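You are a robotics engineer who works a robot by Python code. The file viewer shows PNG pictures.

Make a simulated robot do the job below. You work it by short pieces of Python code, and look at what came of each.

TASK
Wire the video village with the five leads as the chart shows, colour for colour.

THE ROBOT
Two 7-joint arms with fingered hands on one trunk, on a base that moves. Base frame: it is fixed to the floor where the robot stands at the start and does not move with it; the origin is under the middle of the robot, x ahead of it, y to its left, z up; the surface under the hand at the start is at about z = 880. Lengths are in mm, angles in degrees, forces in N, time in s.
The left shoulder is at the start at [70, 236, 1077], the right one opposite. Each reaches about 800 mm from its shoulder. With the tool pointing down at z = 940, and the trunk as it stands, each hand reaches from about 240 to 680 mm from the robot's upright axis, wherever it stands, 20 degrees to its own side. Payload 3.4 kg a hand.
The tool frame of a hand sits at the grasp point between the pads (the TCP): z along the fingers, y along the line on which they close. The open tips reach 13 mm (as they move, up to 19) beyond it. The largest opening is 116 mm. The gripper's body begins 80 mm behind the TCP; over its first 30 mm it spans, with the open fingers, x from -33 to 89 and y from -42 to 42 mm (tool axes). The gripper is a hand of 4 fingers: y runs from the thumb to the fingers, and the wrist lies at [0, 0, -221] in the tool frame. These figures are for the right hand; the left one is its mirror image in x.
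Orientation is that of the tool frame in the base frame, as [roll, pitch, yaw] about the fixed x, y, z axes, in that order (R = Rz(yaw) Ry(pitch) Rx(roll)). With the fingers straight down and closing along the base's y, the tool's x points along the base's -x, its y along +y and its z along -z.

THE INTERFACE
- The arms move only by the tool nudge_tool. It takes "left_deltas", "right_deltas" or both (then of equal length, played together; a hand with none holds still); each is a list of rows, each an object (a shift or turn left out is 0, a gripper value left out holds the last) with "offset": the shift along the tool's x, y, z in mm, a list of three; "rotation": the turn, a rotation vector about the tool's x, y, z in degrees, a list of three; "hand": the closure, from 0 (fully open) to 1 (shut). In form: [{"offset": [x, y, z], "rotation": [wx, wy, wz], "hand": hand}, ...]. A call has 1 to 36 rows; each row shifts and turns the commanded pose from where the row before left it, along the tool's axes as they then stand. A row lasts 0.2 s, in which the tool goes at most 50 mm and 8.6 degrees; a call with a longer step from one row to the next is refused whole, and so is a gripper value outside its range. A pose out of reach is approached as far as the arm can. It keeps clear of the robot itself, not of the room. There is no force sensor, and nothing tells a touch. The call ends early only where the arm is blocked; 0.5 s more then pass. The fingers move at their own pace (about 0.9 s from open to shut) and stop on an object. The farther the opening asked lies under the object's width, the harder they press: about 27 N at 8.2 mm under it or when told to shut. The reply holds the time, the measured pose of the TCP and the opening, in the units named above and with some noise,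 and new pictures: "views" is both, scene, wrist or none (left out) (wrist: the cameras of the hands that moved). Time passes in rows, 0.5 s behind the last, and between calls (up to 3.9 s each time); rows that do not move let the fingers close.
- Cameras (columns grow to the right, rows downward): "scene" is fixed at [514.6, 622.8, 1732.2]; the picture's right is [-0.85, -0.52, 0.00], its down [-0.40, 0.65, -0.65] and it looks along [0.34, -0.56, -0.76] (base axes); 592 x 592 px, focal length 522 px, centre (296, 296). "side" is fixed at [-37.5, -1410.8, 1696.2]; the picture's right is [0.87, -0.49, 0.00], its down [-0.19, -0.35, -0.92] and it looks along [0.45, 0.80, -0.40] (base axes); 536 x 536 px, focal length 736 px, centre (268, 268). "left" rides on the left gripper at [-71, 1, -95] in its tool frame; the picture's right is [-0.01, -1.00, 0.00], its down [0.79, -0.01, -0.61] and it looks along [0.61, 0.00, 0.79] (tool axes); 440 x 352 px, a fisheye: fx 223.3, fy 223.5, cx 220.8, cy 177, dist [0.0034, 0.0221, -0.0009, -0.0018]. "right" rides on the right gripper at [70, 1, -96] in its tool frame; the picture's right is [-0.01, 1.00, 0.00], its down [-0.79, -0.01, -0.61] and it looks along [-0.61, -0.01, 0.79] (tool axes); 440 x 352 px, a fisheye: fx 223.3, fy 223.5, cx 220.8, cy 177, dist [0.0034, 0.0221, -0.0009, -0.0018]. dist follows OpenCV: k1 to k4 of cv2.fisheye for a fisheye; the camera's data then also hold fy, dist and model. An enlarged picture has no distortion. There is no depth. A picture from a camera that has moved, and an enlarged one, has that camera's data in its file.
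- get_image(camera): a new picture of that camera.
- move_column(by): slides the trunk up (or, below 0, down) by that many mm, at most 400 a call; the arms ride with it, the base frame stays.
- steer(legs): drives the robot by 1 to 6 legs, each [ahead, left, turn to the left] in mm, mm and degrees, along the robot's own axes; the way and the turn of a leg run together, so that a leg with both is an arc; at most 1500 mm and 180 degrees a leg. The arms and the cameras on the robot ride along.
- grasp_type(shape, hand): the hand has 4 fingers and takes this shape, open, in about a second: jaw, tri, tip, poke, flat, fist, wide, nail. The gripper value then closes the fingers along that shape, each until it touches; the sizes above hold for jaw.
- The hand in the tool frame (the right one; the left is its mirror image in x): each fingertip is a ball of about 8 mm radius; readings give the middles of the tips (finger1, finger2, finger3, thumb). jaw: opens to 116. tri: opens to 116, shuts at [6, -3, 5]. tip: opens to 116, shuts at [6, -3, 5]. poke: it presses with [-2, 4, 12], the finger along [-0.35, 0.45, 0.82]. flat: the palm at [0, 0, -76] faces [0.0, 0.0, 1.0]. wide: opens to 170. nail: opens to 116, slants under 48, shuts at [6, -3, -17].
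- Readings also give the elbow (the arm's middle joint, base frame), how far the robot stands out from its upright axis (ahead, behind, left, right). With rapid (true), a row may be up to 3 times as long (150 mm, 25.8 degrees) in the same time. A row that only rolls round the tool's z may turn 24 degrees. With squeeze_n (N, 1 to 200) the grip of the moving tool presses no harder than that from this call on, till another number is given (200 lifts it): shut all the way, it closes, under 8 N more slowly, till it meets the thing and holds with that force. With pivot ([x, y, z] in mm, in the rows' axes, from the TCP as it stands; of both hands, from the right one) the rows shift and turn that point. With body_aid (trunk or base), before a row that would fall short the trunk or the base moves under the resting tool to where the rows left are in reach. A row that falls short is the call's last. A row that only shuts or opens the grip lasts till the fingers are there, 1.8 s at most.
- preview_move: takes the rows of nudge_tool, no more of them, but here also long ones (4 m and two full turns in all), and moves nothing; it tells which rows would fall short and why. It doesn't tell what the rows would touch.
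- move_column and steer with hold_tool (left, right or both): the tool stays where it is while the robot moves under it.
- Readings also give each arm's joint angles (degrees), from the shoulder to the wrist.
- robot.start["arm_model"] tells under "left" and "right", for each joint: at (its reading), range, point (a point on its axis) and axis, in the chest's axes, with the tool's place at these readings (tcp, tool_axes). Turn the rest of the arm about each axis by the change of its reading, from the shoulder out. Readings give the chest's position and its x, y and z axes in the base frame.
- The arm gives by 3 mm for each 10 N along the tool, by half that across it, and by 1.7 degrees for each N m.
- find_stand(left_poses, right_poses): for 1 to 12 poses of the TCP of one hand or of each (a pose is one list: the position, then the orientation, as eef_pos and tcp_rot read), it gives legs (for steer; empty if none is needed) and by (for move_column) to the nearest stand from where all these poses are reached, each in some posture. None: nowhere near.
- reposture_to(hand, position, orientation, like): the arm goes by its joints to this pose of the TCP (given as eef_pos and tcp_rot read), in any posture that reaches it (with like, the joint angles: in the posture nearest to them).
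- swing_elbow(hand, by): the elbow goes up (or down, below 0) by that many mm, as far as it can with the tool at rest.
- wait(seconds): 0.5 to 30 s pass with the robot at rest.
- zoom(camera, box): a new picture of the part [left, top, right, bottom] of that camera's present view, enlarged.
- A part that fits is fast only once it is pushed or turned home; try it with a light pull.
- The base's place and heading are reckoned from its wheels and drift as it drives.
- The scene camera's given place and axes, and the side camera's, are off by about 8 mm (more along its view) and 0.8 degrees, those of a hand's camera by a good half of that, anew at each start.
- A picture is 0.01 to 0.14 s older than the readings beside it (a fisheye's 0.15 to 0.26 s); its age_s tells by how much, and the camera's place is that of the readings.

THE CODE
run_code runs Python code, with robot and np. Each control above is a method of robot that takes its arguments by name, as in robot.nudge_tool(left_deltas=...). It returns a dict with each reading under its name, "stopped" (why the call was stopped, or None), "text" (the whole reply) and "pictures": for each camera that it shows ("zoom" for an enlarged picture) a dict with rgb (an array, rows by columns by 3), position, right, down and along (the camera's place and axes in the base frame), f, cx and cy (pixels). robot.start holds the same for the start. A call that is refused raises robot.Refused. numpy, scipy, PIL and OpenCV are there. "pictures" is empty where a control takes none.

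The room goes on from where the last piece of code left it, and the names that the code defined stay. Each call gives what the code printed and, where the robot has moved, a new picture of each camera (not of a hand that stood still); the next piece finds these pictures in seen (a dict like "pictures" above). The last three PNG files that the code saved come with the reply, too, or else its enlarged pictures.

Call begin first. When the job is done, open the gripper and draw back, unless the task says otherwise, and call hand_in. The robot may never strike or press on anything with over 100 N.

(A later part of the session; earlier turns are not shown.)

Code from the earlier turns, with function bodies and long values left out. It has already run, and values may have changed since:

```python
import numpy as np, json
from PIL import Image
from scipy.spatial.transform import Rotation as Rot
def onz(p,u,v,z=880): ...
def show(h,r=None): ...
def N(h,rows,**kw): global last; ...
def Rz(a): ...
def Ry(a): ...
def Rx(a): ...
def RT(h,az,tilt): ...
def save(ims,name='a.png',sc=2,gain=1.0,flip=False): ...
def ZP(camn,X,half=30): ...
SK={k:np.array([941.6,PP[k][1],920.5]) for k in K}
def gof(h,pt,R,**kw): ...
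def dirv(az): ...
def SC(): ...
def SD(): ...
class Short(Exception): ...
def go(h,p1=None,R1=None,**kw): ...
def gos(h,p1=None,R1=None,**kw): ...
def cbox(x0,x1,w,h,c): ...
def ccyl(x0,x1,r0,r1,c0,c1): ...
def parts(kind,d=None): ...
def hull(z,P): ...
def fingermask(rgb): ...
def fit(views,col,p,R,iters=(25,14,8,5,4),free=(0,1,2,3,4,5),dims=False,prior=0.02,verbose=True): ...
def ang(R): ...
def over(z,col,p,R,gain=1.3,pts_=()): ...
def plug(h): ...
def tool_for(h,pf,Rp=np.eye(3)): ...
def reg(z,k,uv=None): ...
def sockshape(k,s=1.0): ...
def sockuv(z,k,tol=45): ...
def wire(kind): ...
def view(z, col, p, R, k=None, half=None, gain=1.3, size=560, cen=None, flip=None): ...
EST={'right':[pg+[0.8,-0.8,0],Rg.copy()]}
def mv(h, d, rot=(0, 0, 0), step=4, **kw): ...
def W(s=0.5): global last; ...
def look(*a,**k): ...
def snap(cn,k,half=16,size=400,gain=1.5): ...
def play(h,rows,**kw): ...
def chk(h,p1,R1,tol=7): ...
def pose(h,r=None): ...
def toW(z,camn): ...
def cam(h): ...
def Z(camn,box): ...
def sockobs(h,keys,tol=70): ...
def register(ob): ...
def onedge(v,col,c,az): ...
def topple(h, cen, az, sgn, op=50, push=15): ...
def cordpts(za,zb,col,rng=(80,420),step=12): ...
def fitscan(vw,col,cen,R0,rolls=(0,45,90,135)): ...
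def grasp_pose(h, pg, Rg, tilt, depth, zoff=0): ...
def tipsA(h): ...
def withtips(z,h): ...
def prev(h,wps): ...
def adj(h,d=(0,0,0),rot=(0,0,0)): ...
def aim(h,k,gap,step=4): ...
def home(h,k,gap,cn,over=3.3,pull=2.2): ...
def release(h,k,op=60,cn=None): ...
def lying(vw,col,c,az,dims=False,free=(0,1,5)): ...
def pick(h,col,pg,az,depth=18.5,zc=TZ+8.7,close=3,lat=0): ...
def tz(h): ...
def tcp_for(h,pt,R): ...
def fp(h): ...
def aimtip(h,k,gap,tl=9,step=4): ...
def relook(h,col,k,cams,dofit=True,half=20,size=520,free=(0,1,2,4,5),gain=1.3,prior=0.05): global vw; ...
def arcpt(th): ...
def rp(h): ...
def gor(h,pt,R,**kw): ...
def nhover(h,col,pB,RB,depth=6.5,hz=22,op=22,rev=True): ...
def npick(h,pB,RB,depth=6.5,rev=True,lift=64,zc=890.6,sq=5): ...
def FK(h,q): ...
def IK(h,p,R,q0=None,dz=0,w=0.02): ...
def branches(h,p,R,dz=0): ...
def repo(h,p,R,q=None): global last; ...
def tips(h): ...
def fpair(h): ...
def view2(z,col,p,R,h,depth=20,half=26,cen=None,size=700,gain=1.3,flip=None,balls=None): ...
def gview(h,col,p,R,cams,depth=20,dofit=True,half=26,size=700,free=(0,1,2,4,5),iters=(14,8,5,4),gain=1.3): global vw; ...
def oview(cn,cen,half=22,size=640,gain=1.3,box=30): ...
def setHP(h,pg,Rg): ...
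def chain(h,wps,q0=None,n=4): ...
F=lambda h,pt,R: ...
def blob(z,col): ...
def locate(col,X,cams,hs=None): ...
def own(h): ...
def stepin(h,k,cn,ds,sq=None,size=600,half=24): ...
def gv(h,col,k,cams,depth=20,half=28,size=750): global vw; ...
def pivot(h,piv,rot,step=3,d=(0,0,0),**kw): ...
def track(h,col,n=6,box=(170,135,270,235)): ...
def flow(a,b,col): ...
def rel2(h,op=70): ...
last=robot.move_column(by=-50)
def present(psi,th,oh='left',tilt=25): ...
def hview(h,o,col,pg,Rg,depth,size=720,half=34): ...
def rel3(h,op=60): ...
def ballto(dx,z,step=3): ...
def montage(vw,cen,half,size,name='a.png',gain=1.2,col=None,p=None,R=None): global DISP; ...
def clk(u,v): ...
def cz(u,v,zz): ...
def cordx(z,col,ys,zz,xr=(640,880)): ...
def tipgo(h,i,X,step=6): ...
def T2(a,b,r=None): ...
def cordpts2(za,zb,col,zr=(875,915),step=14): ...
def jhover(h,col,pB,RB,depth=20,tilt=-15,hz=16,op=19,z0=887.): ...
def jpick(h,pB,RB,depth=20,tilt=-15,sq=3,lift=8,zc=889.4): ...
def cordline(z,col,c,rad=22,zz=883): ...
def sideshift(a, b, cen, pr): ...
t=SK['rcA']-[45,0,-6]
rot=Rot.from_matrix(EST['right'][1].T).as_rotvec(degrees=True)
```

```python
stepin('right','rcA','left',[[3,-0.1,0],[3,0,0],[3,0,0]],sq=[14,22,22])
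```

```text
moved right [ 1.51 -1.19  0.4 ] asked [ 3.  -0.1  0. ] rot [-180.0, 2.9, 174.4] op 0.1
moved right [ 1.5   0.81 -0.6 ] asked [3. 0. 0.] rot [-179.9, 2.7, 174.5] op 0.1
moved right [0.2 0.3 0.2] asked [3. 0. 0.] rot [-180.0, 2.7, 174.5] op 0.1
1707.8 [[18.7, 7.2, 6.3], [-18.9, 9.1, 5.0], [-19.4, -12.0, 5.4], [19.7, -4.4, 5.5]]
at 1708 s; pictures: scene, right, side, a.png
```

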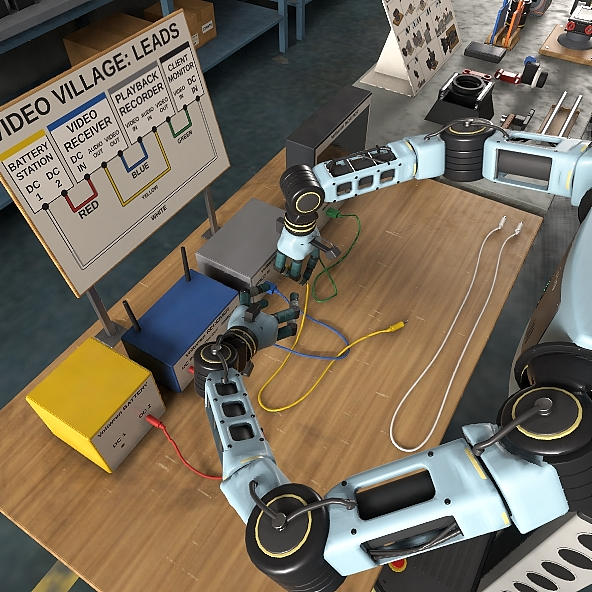

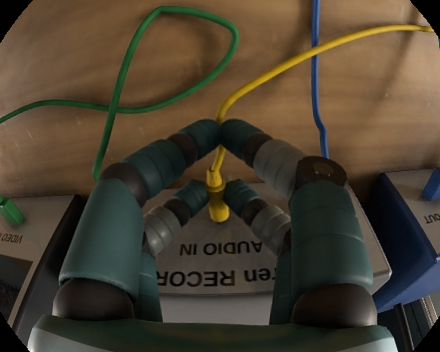

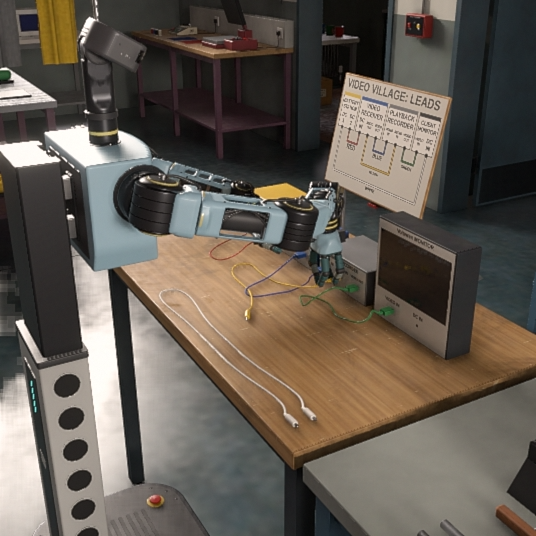

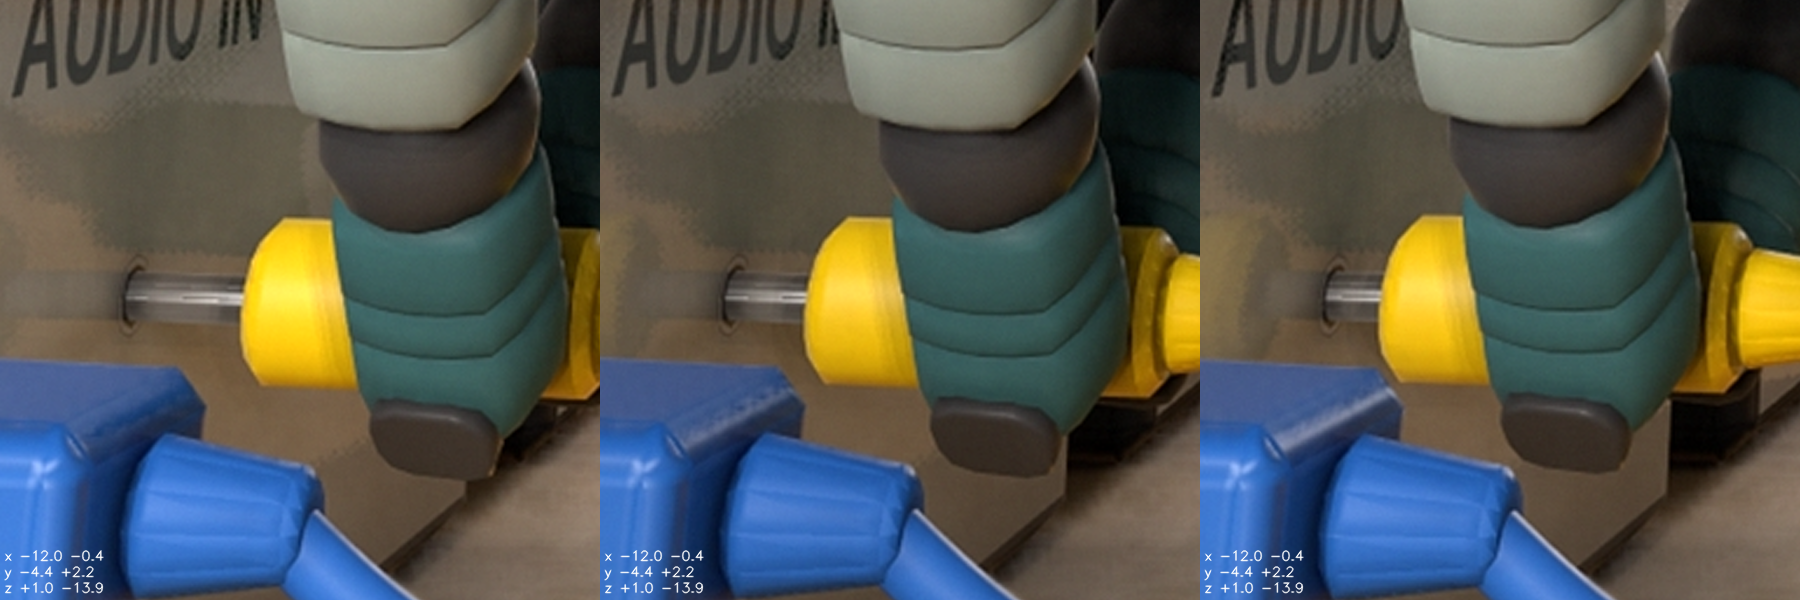

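```python
stepin('right','rcA','left',[[2.5,0,0],[2.5,0,0],[2.0,0,0]],sq=[24,24,24]); print(plug('right')[0]-SK['rcA'])
```

```text
moved right [ 1.3  -0.49  0.1 ] asked [2.5 0.  0. ] rot [-179.9, 2.6, 174.5] op 0.1
moved right [ 1.   -0.79 -0.4 ] asked [2.5 0.  0. ] rot [-179.8, 2.6, 174.5] op 0.1
moved right [ 3.29  1.12 -1.3 ] asked [2. 0. 0.] rot [180.0, 2.7, 174.6] op 0.1
1712.0 [[18.7, 7.2, 6.3], [-18.9, 9.1, 5.0], [-19.4, -12.0, 5.4], [19.7, -4.4, 5.5]]
[-0.03  1.57 -1.67]
at 1712 s; pictures: scene, right, side, a.png
```

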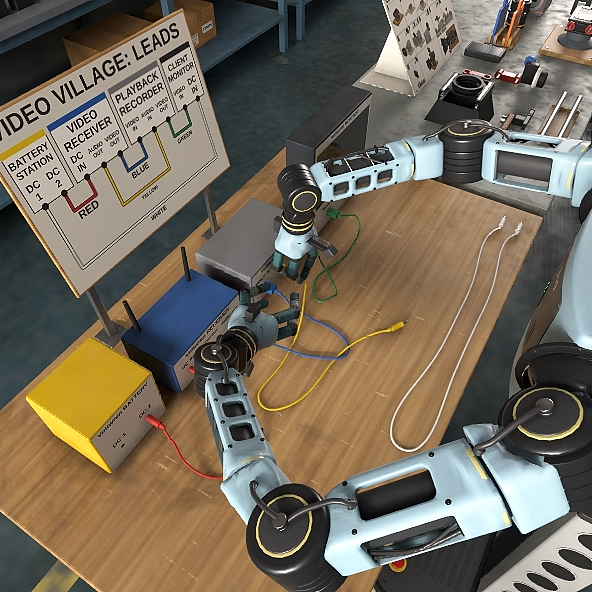

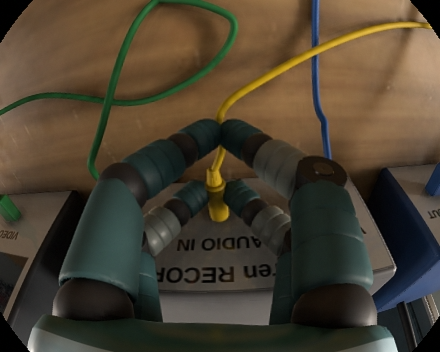

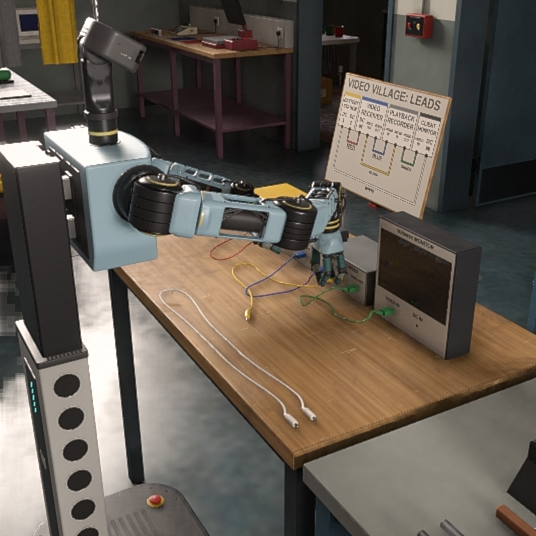

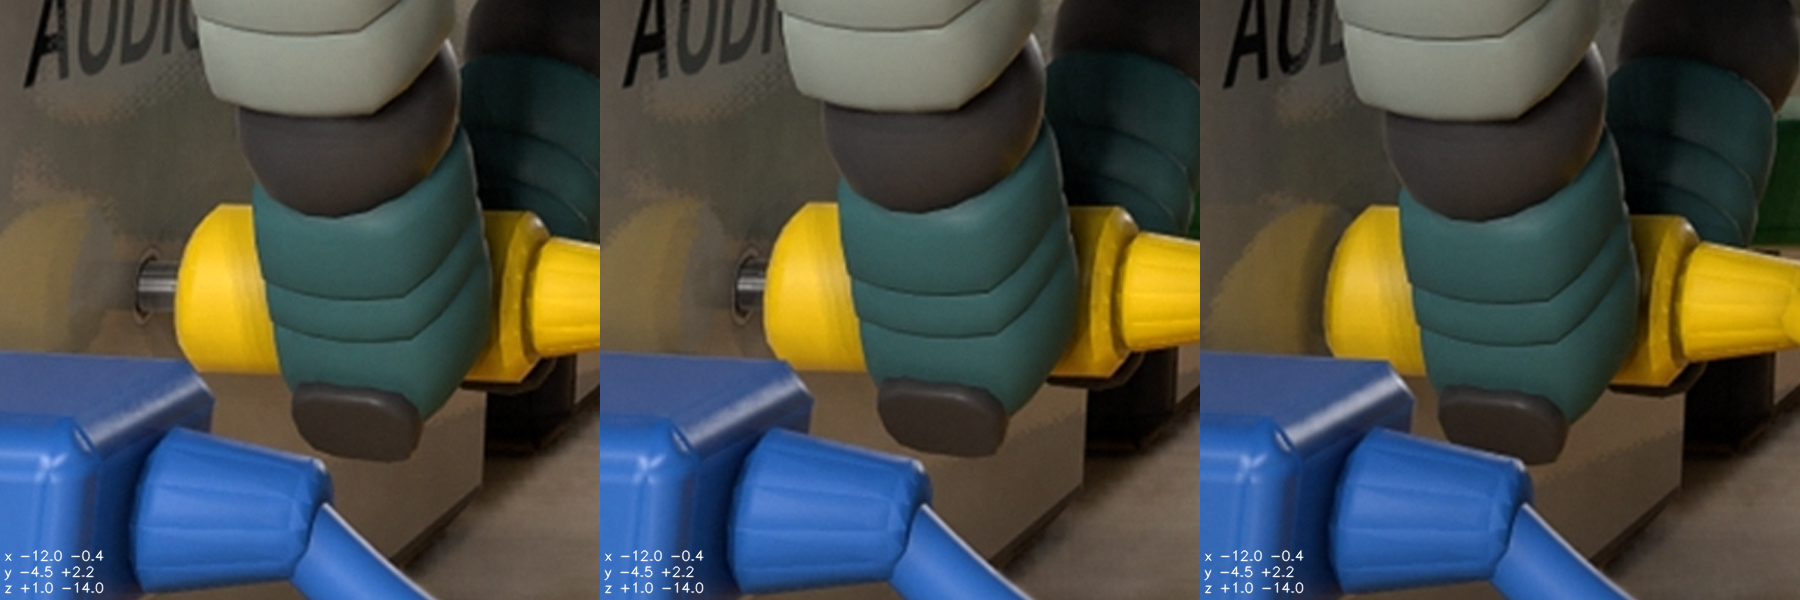

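```python
stepin('right','rcA','left',[[2.0,0,0],[-4.3,0,0],[-2.4,0,0]],sq=[24,24,24],half=20); print(plug('right')[0]-SK['rcA'])
```

```text
moved right [0.2 0.2 0.9] asked [2. 0. 0.] rot [-179.9, 2.7, 174.6] op 0.1
moved right [-0.49 -0.9   1.  ] asked [-4.3  0.   0. ] rot [-180.0, 2.9, 174.4] op 0.1
moved right [-0.3 -0.   0. ] asked [-2.4  0.   0. ] rot [-179.9, 3.1, 174.5] op 0.1
1716.4 [[19.3, 6.8, 5.0], [-18.9, 9.1, 5.0], [-19.4, -12.0, 5.4], [18.7, -3.4, 5.4]]
[-0.93  0.88  0.02]
at 1716 s; pictures: scene, side, a.png
```

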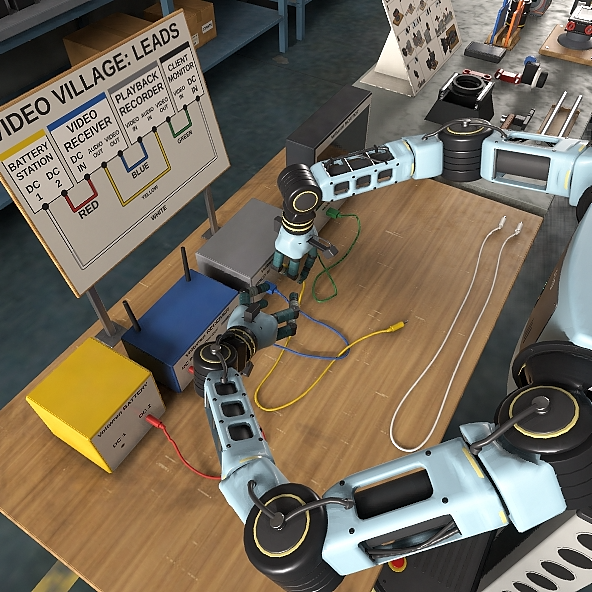

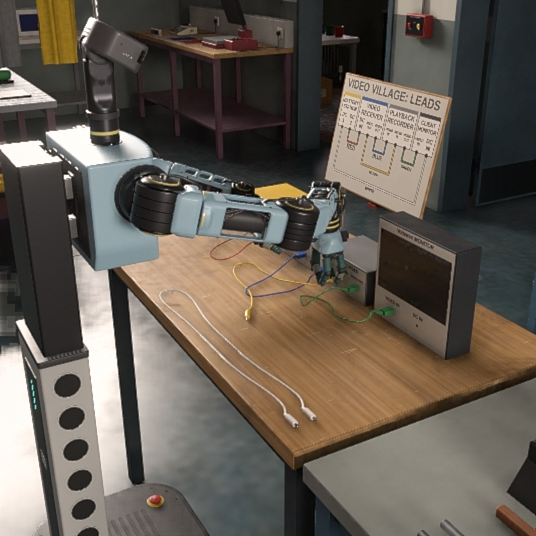

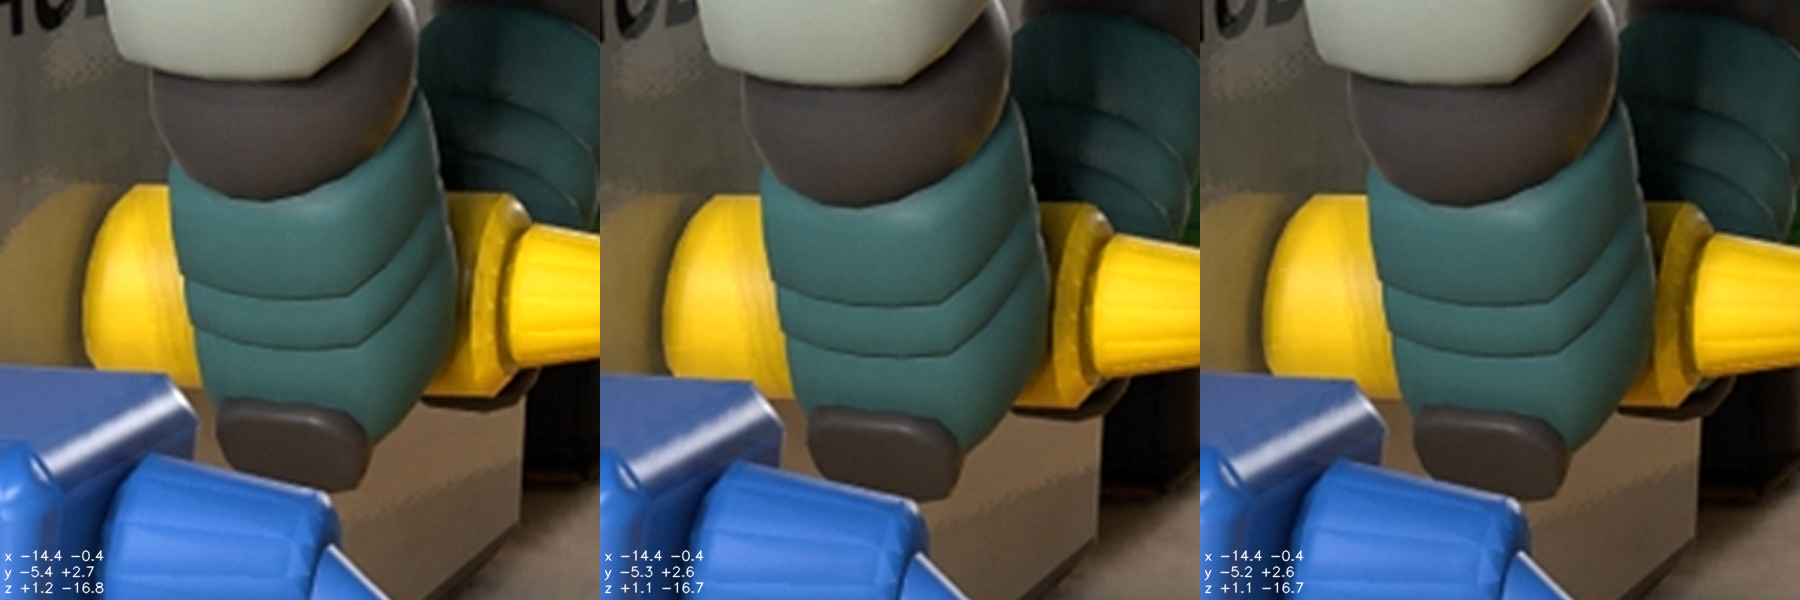

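```python
mv('right',[2.6,0,0],step=1.5); W(0.5)
rel3('right',op=50)
cen=SK['rcA']-[14,0,0]
Image.fromarray(np.hstack([oview('left',cen,26,600),oview('scene',cen,30,600,box=25),oview('right',cen,30,600,box=40)])).save('a.png')
```

```text
moved right [ 0.4 -0.1  0.1] asked [2.6 0.  0. ] rot [-179.9, 2.9, 174.7] op 0.1
moved right [-6.51  1.96 21.8 ] asked [-6.  0. 22.] rot [179.9, 2.8, 174.5] op 49.6
moved right [-25.4   -0.46  50.  ] asked [-25.   0.  50.] rot [180.0, 2.9, 174.4] op 49.6
at 1725 s; pictures: scene, right, side, a.png
```

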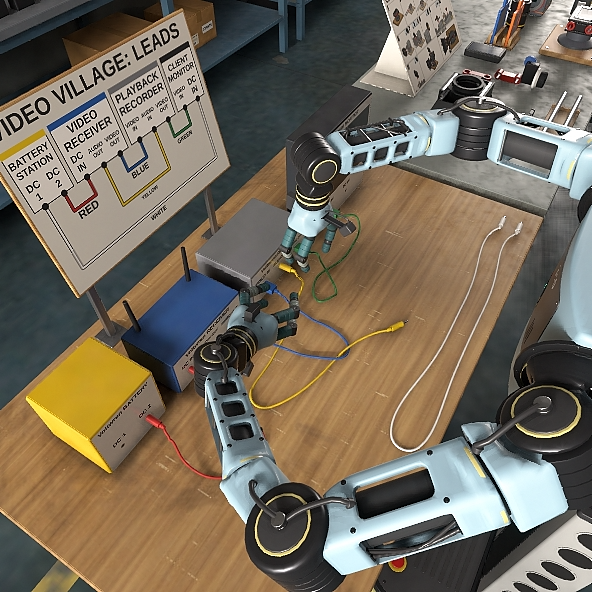

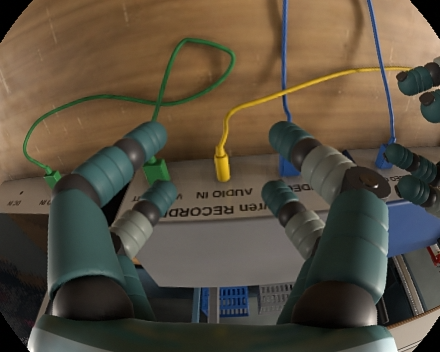

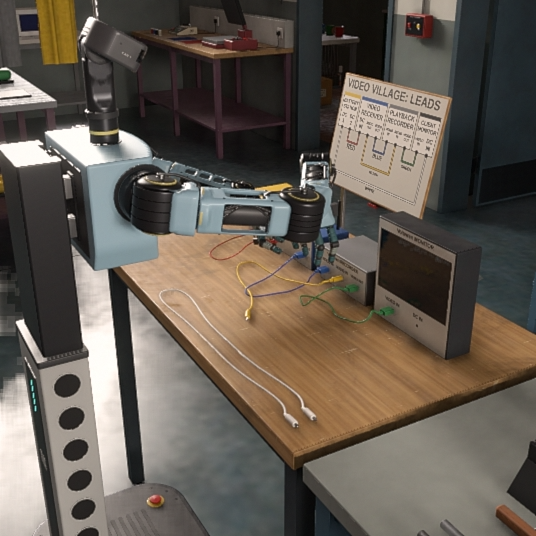

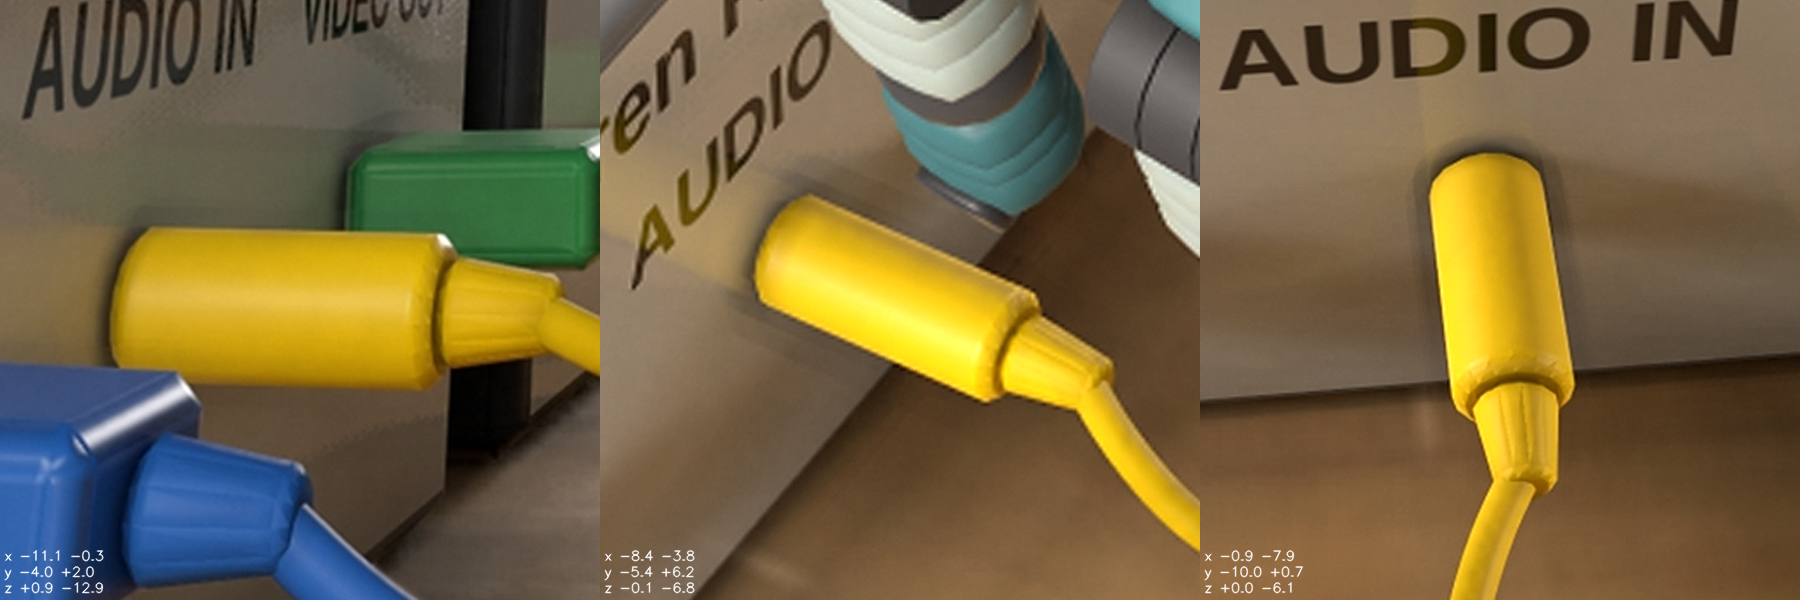

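```python
go('left',[810,130,1030],RT('left',-88,55))
go('right',[790,-60,1020],RT('right',-40,-5)); go('right',[720,-130,1010],RT('right',-90,-15))
print([l for l in last['text'].split('\n') if 'stand' in l or 'base' in l or 'chest' in l])
D130=np.array([0,130.,0])
print('right'); q=chain('right',[F('right',np.array([668,-40,891])-D130,RT('right',-122,-18)),F('right',np.array([600,-25,891])-D130,RT('right',-155,-4)),F('right',np.array([800,30,930])-D130,RT('right',-60,0)),F('right',np.array([926,220,921])-D130,RT('right',-3,3))])
q=chain('right',[F('right',np.array([750,-100,1000])-D130,RT('right',-60,-10)),F('right',np.array([585,-425,891])-D130,RT('right',-90,-18)),F('right',np.array([800,-330,930])-D130,RT('right',-20,5)),F('right',np.array([926,-314,921])-D130,RT('right',0,18))],q0=q)
print('left'); q=chain('left',[(np.array([862,345,990])-D130,RT('left',-82,72)),(np.array([850,-90,990])-D130,RT('left',-82,72))])
```

```text
['stands out: [535.0, 263.0, 513.0, 552.0]', 'chest position: [338.1, 61.3, 1247.1]', 'chest axes: [[1.0, 0.0043, -0.0025], [-0.0043, 1.0, 0.0001], [0.0025, -0.0001, 1.0]]']
right
[ 677. -156.  901.] [ 52.  82. -82. 136.  64. -56.  90.] err 0.0 margin 8 elb [ 466. -444. 1210.]
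[ 617. -147.  897.] [ 49.  73. -82. 144.  54. -78. 139.] err 0.1 margin 0 elb [ 493. -431. 1181.]
[790. -84. 934.] [ 72.  42. -85. 103.  76. -87.  32.] err 0.0 margin 8 elb [ 623. -337. 1181.]
[907.  91. 924.] [ 78.  -8. -89.  37.  79. -80. -40.] err 0.2 margin 15 elb [ 669. -108. 1192.]
[ 741. -214. 1008.] [ 81.  73. -84. 115.  96. -87.  12.] err 0.1 margin 28 elb [ 516. -430. 1234.]
[ 585. -538.  901.] [  74.  105. -105.   79.  118.  -71.  -36.] err 0.1 margin 27 elb [ 365. -449. 1253.]
[ 782. -453.  933.] [ 78.  83. -93.  88.  87. -70. -64.] err 0.0 margin 44 elb [ 470. -446. 1233.]
[ 907. -444.  919.] [ 74.  66. -89.  65.  90. -57. -90.] err 0.0 margin 48 elb [ 545. -413. 1210.]
left
[862. 215. 990.] [ 59.  55. -79.  78. -24.  57. -10.] err 0.0 margin 46 elb [ 557.  505. 1160.]
[ 850. -220.  990.] [ 66.  -9. -91.  48. -34.  22.   8.] err 0.1 margin 14 elb [ 647.  226. 1139.]
at 1731 s; pictures: scene, right, left, side
```

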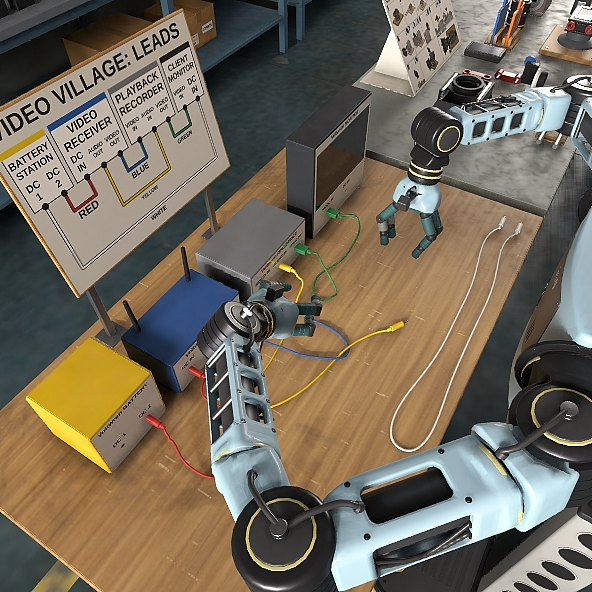

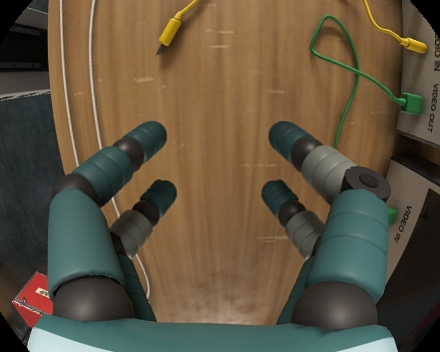

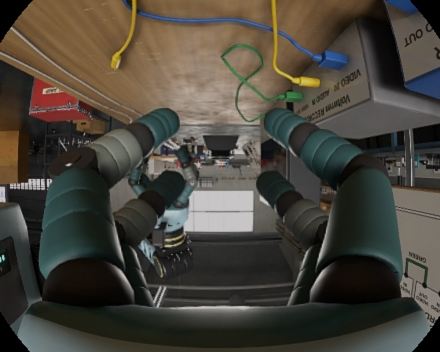

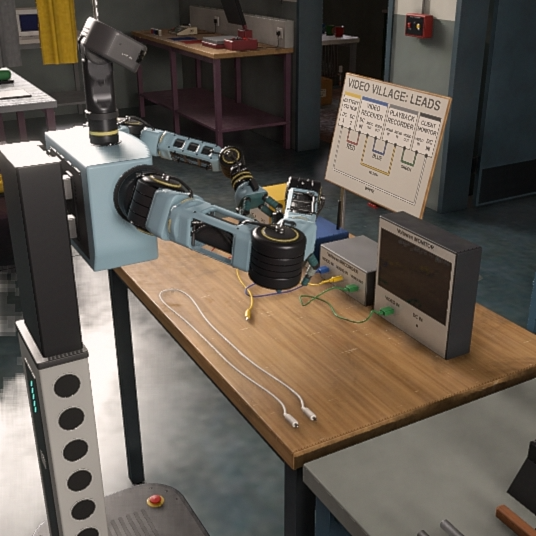

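```python
W(0.5); c=cam('right')
f=onz(c,163,45,887); t=onz(c,176,20,887); az=np.degrees(np.arctan2(*(f-t)[1::-1])); print(f,az)
z=ZP('right',f,36); pY2,RY2=fit([z],'yellow',f,Rz(az),iters=(25,14,8,5,4),free=(0,1,5))
for uv in [(92,5),(93,50),(96,100),(100,140),(62,5),(64,80),(72,150)]: print(np.round(onz(c,*uv,883)),end=' ')
print()
q=chain('right',[F('right',np.array([675,-30,891]),RT('right',-122,-18)),F('right',np.array([612,-25,891]),RT('right',-150,-18)),F('right',np.array([612,-25,891]),RT('right',-150,-4)),F('right',np.array([780,0,930]),RT('right',-70,0))])
```

```text
[664.4  -42.71 887.  ] -117.59701186483971
yellow front [664.75 -42.88 887.  ] az -119.5 pitch(up) 0.0 roll 0.0 n [105] rms 0.19 
[579.  20. 883.] [581. -35. 883.] [581. -93. 883.] [ 580. -140.  883.] [534.  33. 883.] [536. -63. 883.] [ 534. -150.  883.] 
[684. -16. 901.] [ 53.  50. -83. 131.  52. -72. 113.] err 0.0 margin 12 elb [ 571. -368. 1132.]
[626. -17. 901.] [ 39.  46. -81. 142.  31. -89. 149.] err 0.1 margin 2 elb [ 547. -354. 1088.]
[628. -16. 897.] [ 43.  38. -77. 132.  48. -98. 146.] err 0.0 margin 4 elb [ 574. -323. 1083.]
[774.  18. 934.] [ 71.  25. -84.  98.  73. -90.  53.] err 0.0 margin 19 elb [ 657. -264. 1166.]
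at 1732 s; pictures: scene, side, 2440_zoom.png
```

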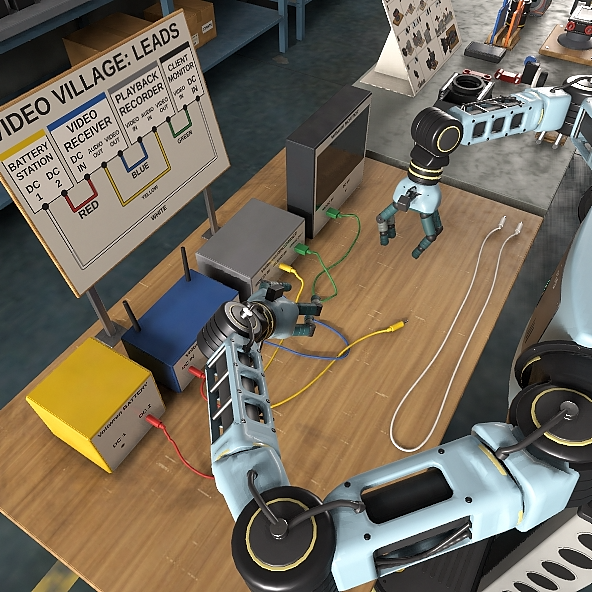

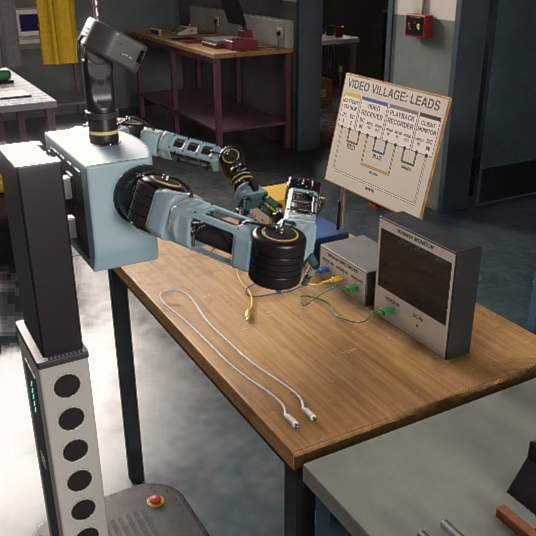

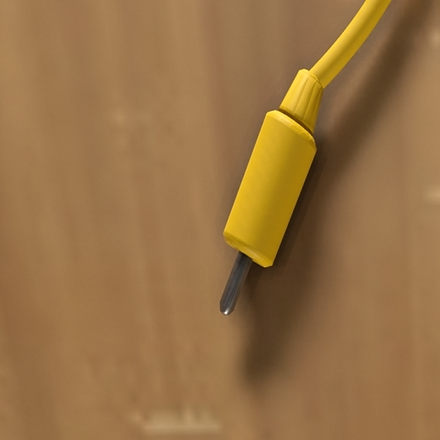

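```python
gof('right',[800,-130,960],RT('right',-75,-15)); W(0.7); zA=ZP('right',np.array([850,-130,883.]),90)
gof('right',[860,-150,960],RT('right',-75,-15)); W(0.7); zB=ZP('right',np.array([850,-130,883.]),90)
P=cordpts2(zA,zB,'green',zr=(872,925),step=16); print(np.round(P[np.argsort(P[:,1])],1))
save([zA,zB],'a.png',1.6,gain=1.2)
```

```text
[[ 854.9 -209.6  902.7    7. ]
 [ 853.9 -201.   901.4    7. ]
 [ 852.8 -192.7  900.     7. ]
 [ 852.7 -185.   897.6    7. ]
 [ 852.1 -176.8  896.3    7. ]
 [ 851.9 -168.8  894.7    8. ]
 [ 852.  -161.1  892.7    8. ]
 [ 856.4 -129.6  885.5   10. ]
 [ 859.3 -121.2  884.5   10. ]
 [ 911.8  -86.9  923.2   37. ]
 [ 905.4  -85.7  912.    23. ]
 [ 906.8  -82.4  898.4   16. ]
 [ 875.3  -80.6  881.2   11. ]
 [ 890.3  -77.2  912.6   17. ]
 [ 887.   -73.5  905.    18. ]
 [ 876.8  -73.3  881.1   10. ]
 [ 881.7  -69.7  898.4   20. ]
 [ 871.2  -66.4  898.4   23. ]
 [ 860.9  -63.1  898.4   22. ]
 [ 850.3  -60.1  898.4   20. ]
 [ 877.3  -59.9  881.1   10. ]
 [ 840.   -57.1  898.4   20. ]
 [ 831.3  -53.8  894.5   20. ]
 [ 876.4  -53.8  881.4   10. ]
 [ 825.   -49.3  883.6   15. ]
 [ 875.   -47.9  882.    10. ]
 [ 873.4  -42.3  881.9   11. ]
 [ 871.5  -36.9  881.7   10. ]]
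at 1736 s; pictures: scene, right, side, a.png
```

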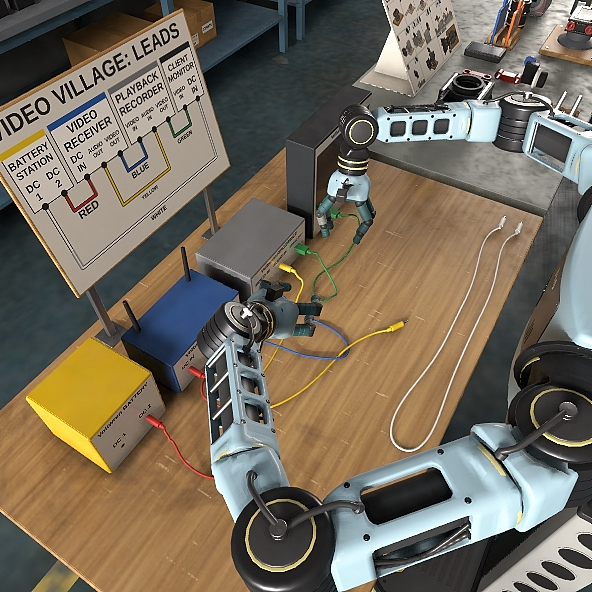

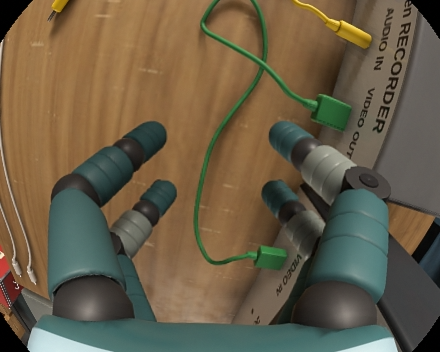

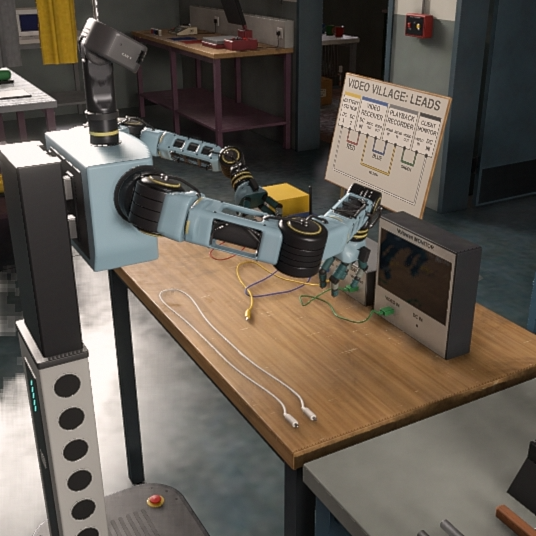

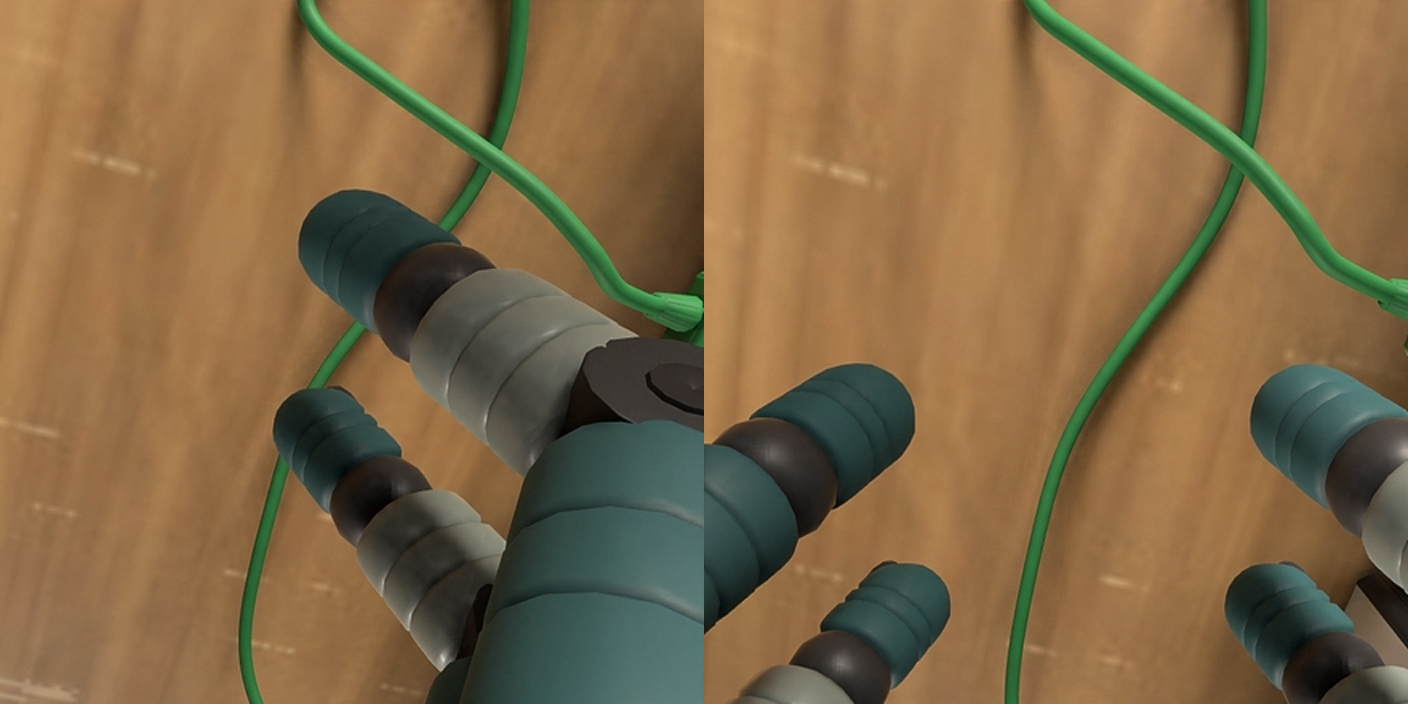

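```python
c0,d=cordline(zB,'green',[858,-124],rad=16,zz=884); print(c0,d,np.degrees(np.arctan2(d[1],d[0]))); SG=c0
gof('right',[700,-50,950],RT('right',-110,-18))
pY2,RY2=jhover('right','yellow',pY2,RY2,depth=19,tilt=-16)
show('right')
```

```text
[ 858.42 -123.58] [-0.33 -0.95] -108.98163392804229
yellow front [665.93 -40.9  887.  ] az -119.4 pitch(up) 0.0 roll 0.0 n [115] rms 0.13 
shift [1.18 1.98 0.  ] fp [674.79 -25.87 906.49] [[18.8, 16.7, 4.6], [-19.3, 18.2, 5.1], [-18.8, -16.0, 4.3], [18.8, -16.9, 4.0]]
right [681.2, -9.7, 916.2] [179.9, -16.5, 60.3] op 19.4 J [57.6, 49.0, -83.7, 131.8, 55.7, -74.9, 112.4] elb [578.9, -361.9, 1139.8] stop None
at 1741 s; pictures: scene, right, side, a.png
```

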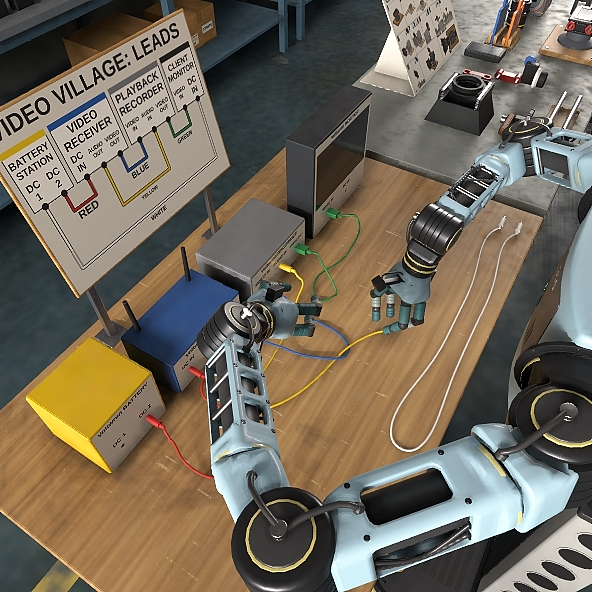

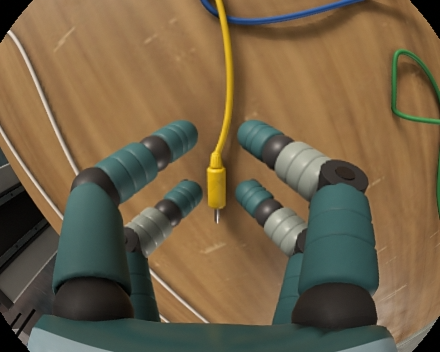

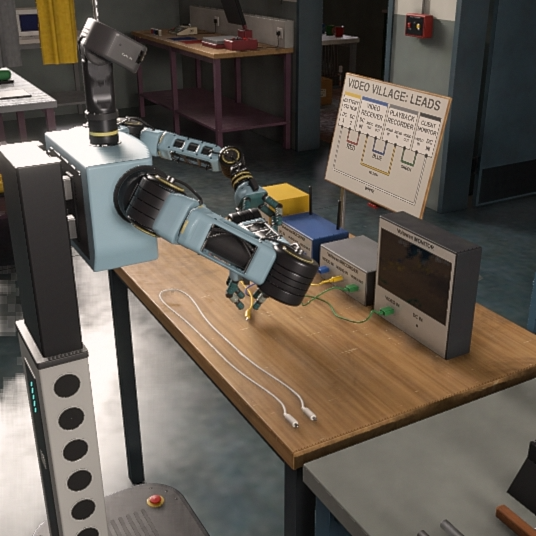

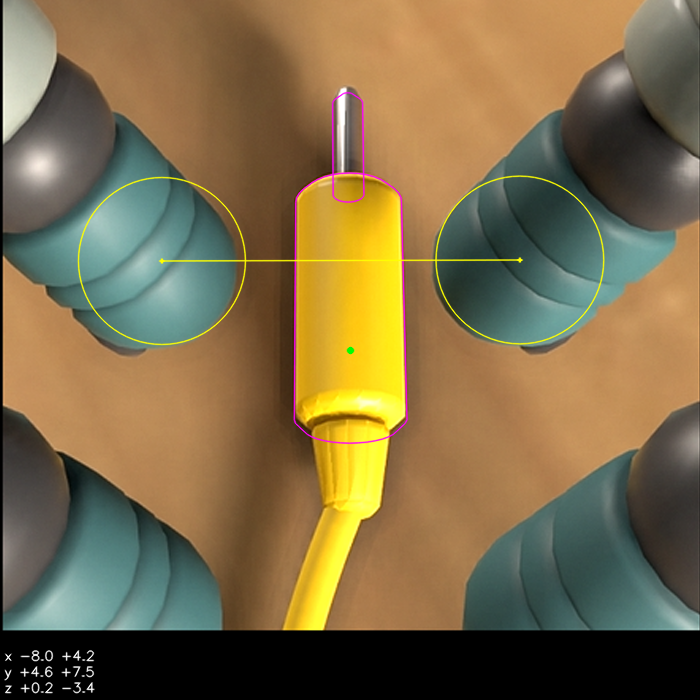

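```python
jpick('right',pY2,RY2,depth=18,tilt=-6,lift=10)
```

```text
err [ 0.62 -0.3  -0.7 ]
fp [672.22 -24.28 889.3 ]
op 0.0 [[18.8, 6.0, 5.7], [-18.4, 12.1, 4.9], [-18.6, -10.6, 5.4], [19.2, -6.2, 5.9]]
moved right [1.5  0.21 9.9 ] asked [ 0.  0. 10.] rot [179.8, -5.8, 60.2] op 0.0
op 0.0 [[18.8, 6.0, 5.7], [-18.4, 12.1, 4.9], [-18.6, -10.6, 5.4], [19.2, -6.2, 5.9]]
at 1749 s; pictures: scene, right, side, a.png
```

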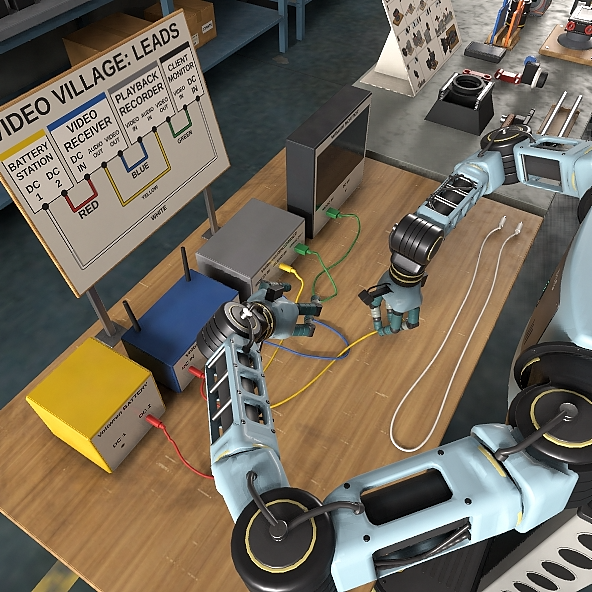

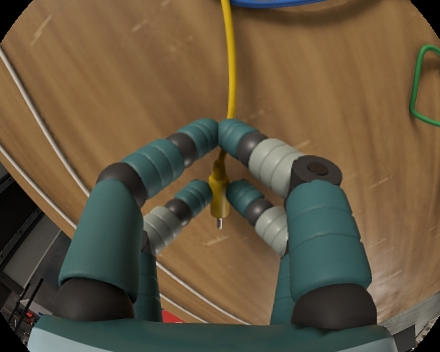

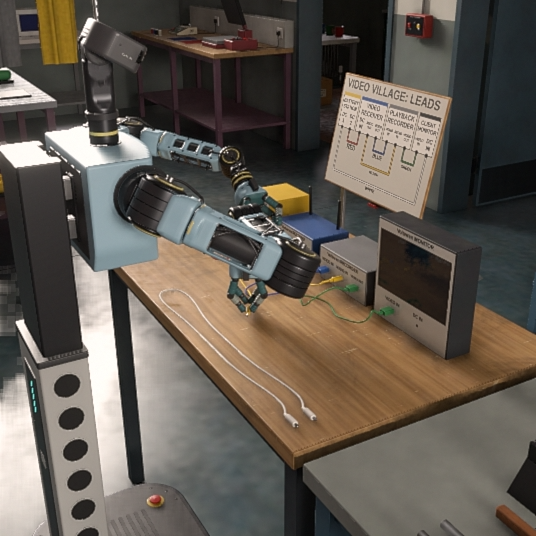

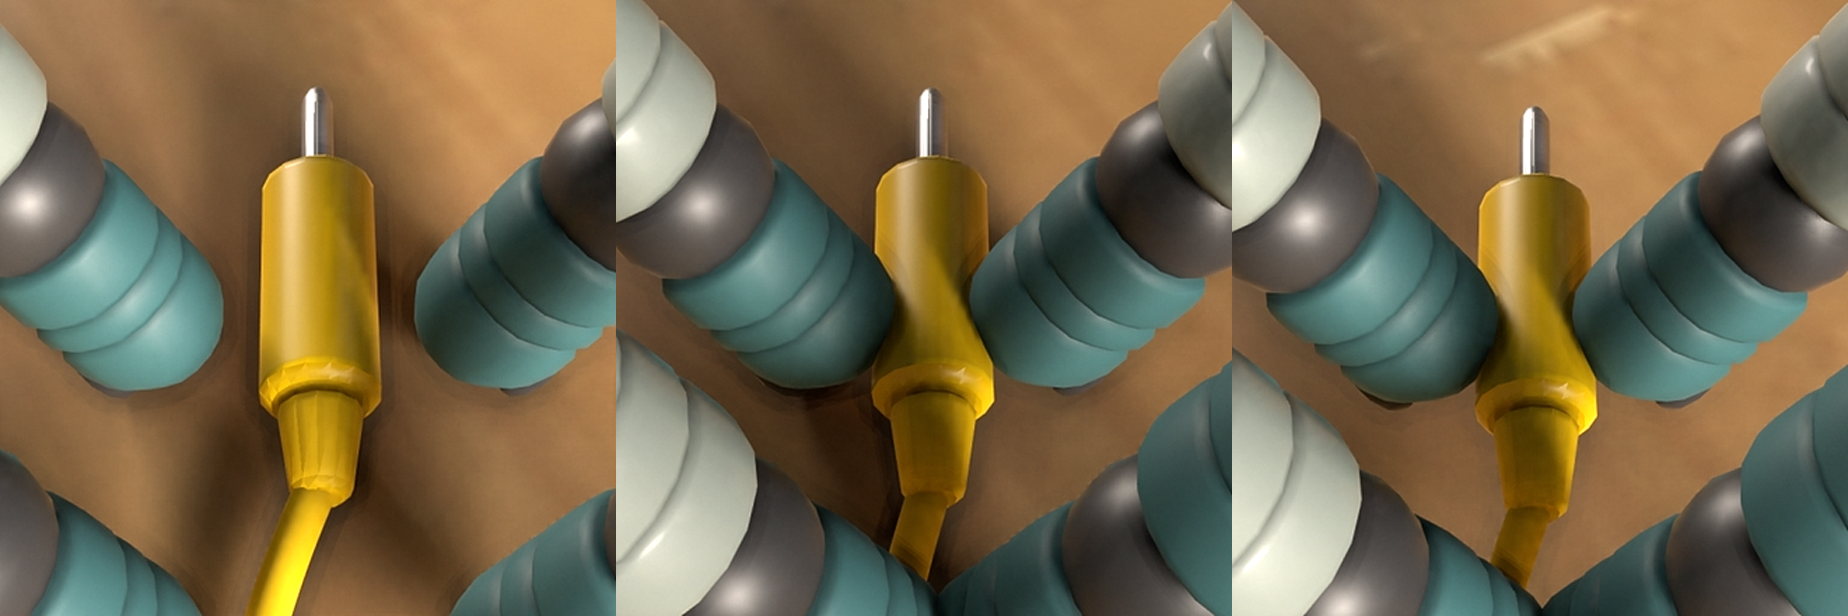

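```python
tg=np.r_[SG+5*dirv(-52)[:2],900]
gof('right',[722,-68,901],RT('right',-95,-6),step=14,astep=6)
gof('right',[795,-105,902],RT('right',-68,-5),step=16,astep=6)
gof('right',tg+[0,0,1],RT('right',-52,-4),step=14,astep=5); W(0.5)
print(fp('right'),tg,last['right_fingertips'])
cen=np.r_[SG,888]
za=ZP('right',cen,55); print(cordline(za,'green',SG,rad=32,zz=884))
Image.fromarray(np.hstack([view2(za,None,cen,Rz(-52),'right',0,40,size=700),oview('scene',cen,60,700,box=30)])).save('a.png')
```

```text
[ 859.49 -127.26  900.35] [ 861.5  -127.52  900.  ] [[18.8, 6.0, 5.7], [-18.4, 12.1, 4.9], [-18.6, -10.6, 5.4], [19.2, -6.2, 5.9]]
(array([ 862.25, -117.07]), array([-0.19, -0.98]))
at 1754 s; pictures: scene, right, side, a.png
```

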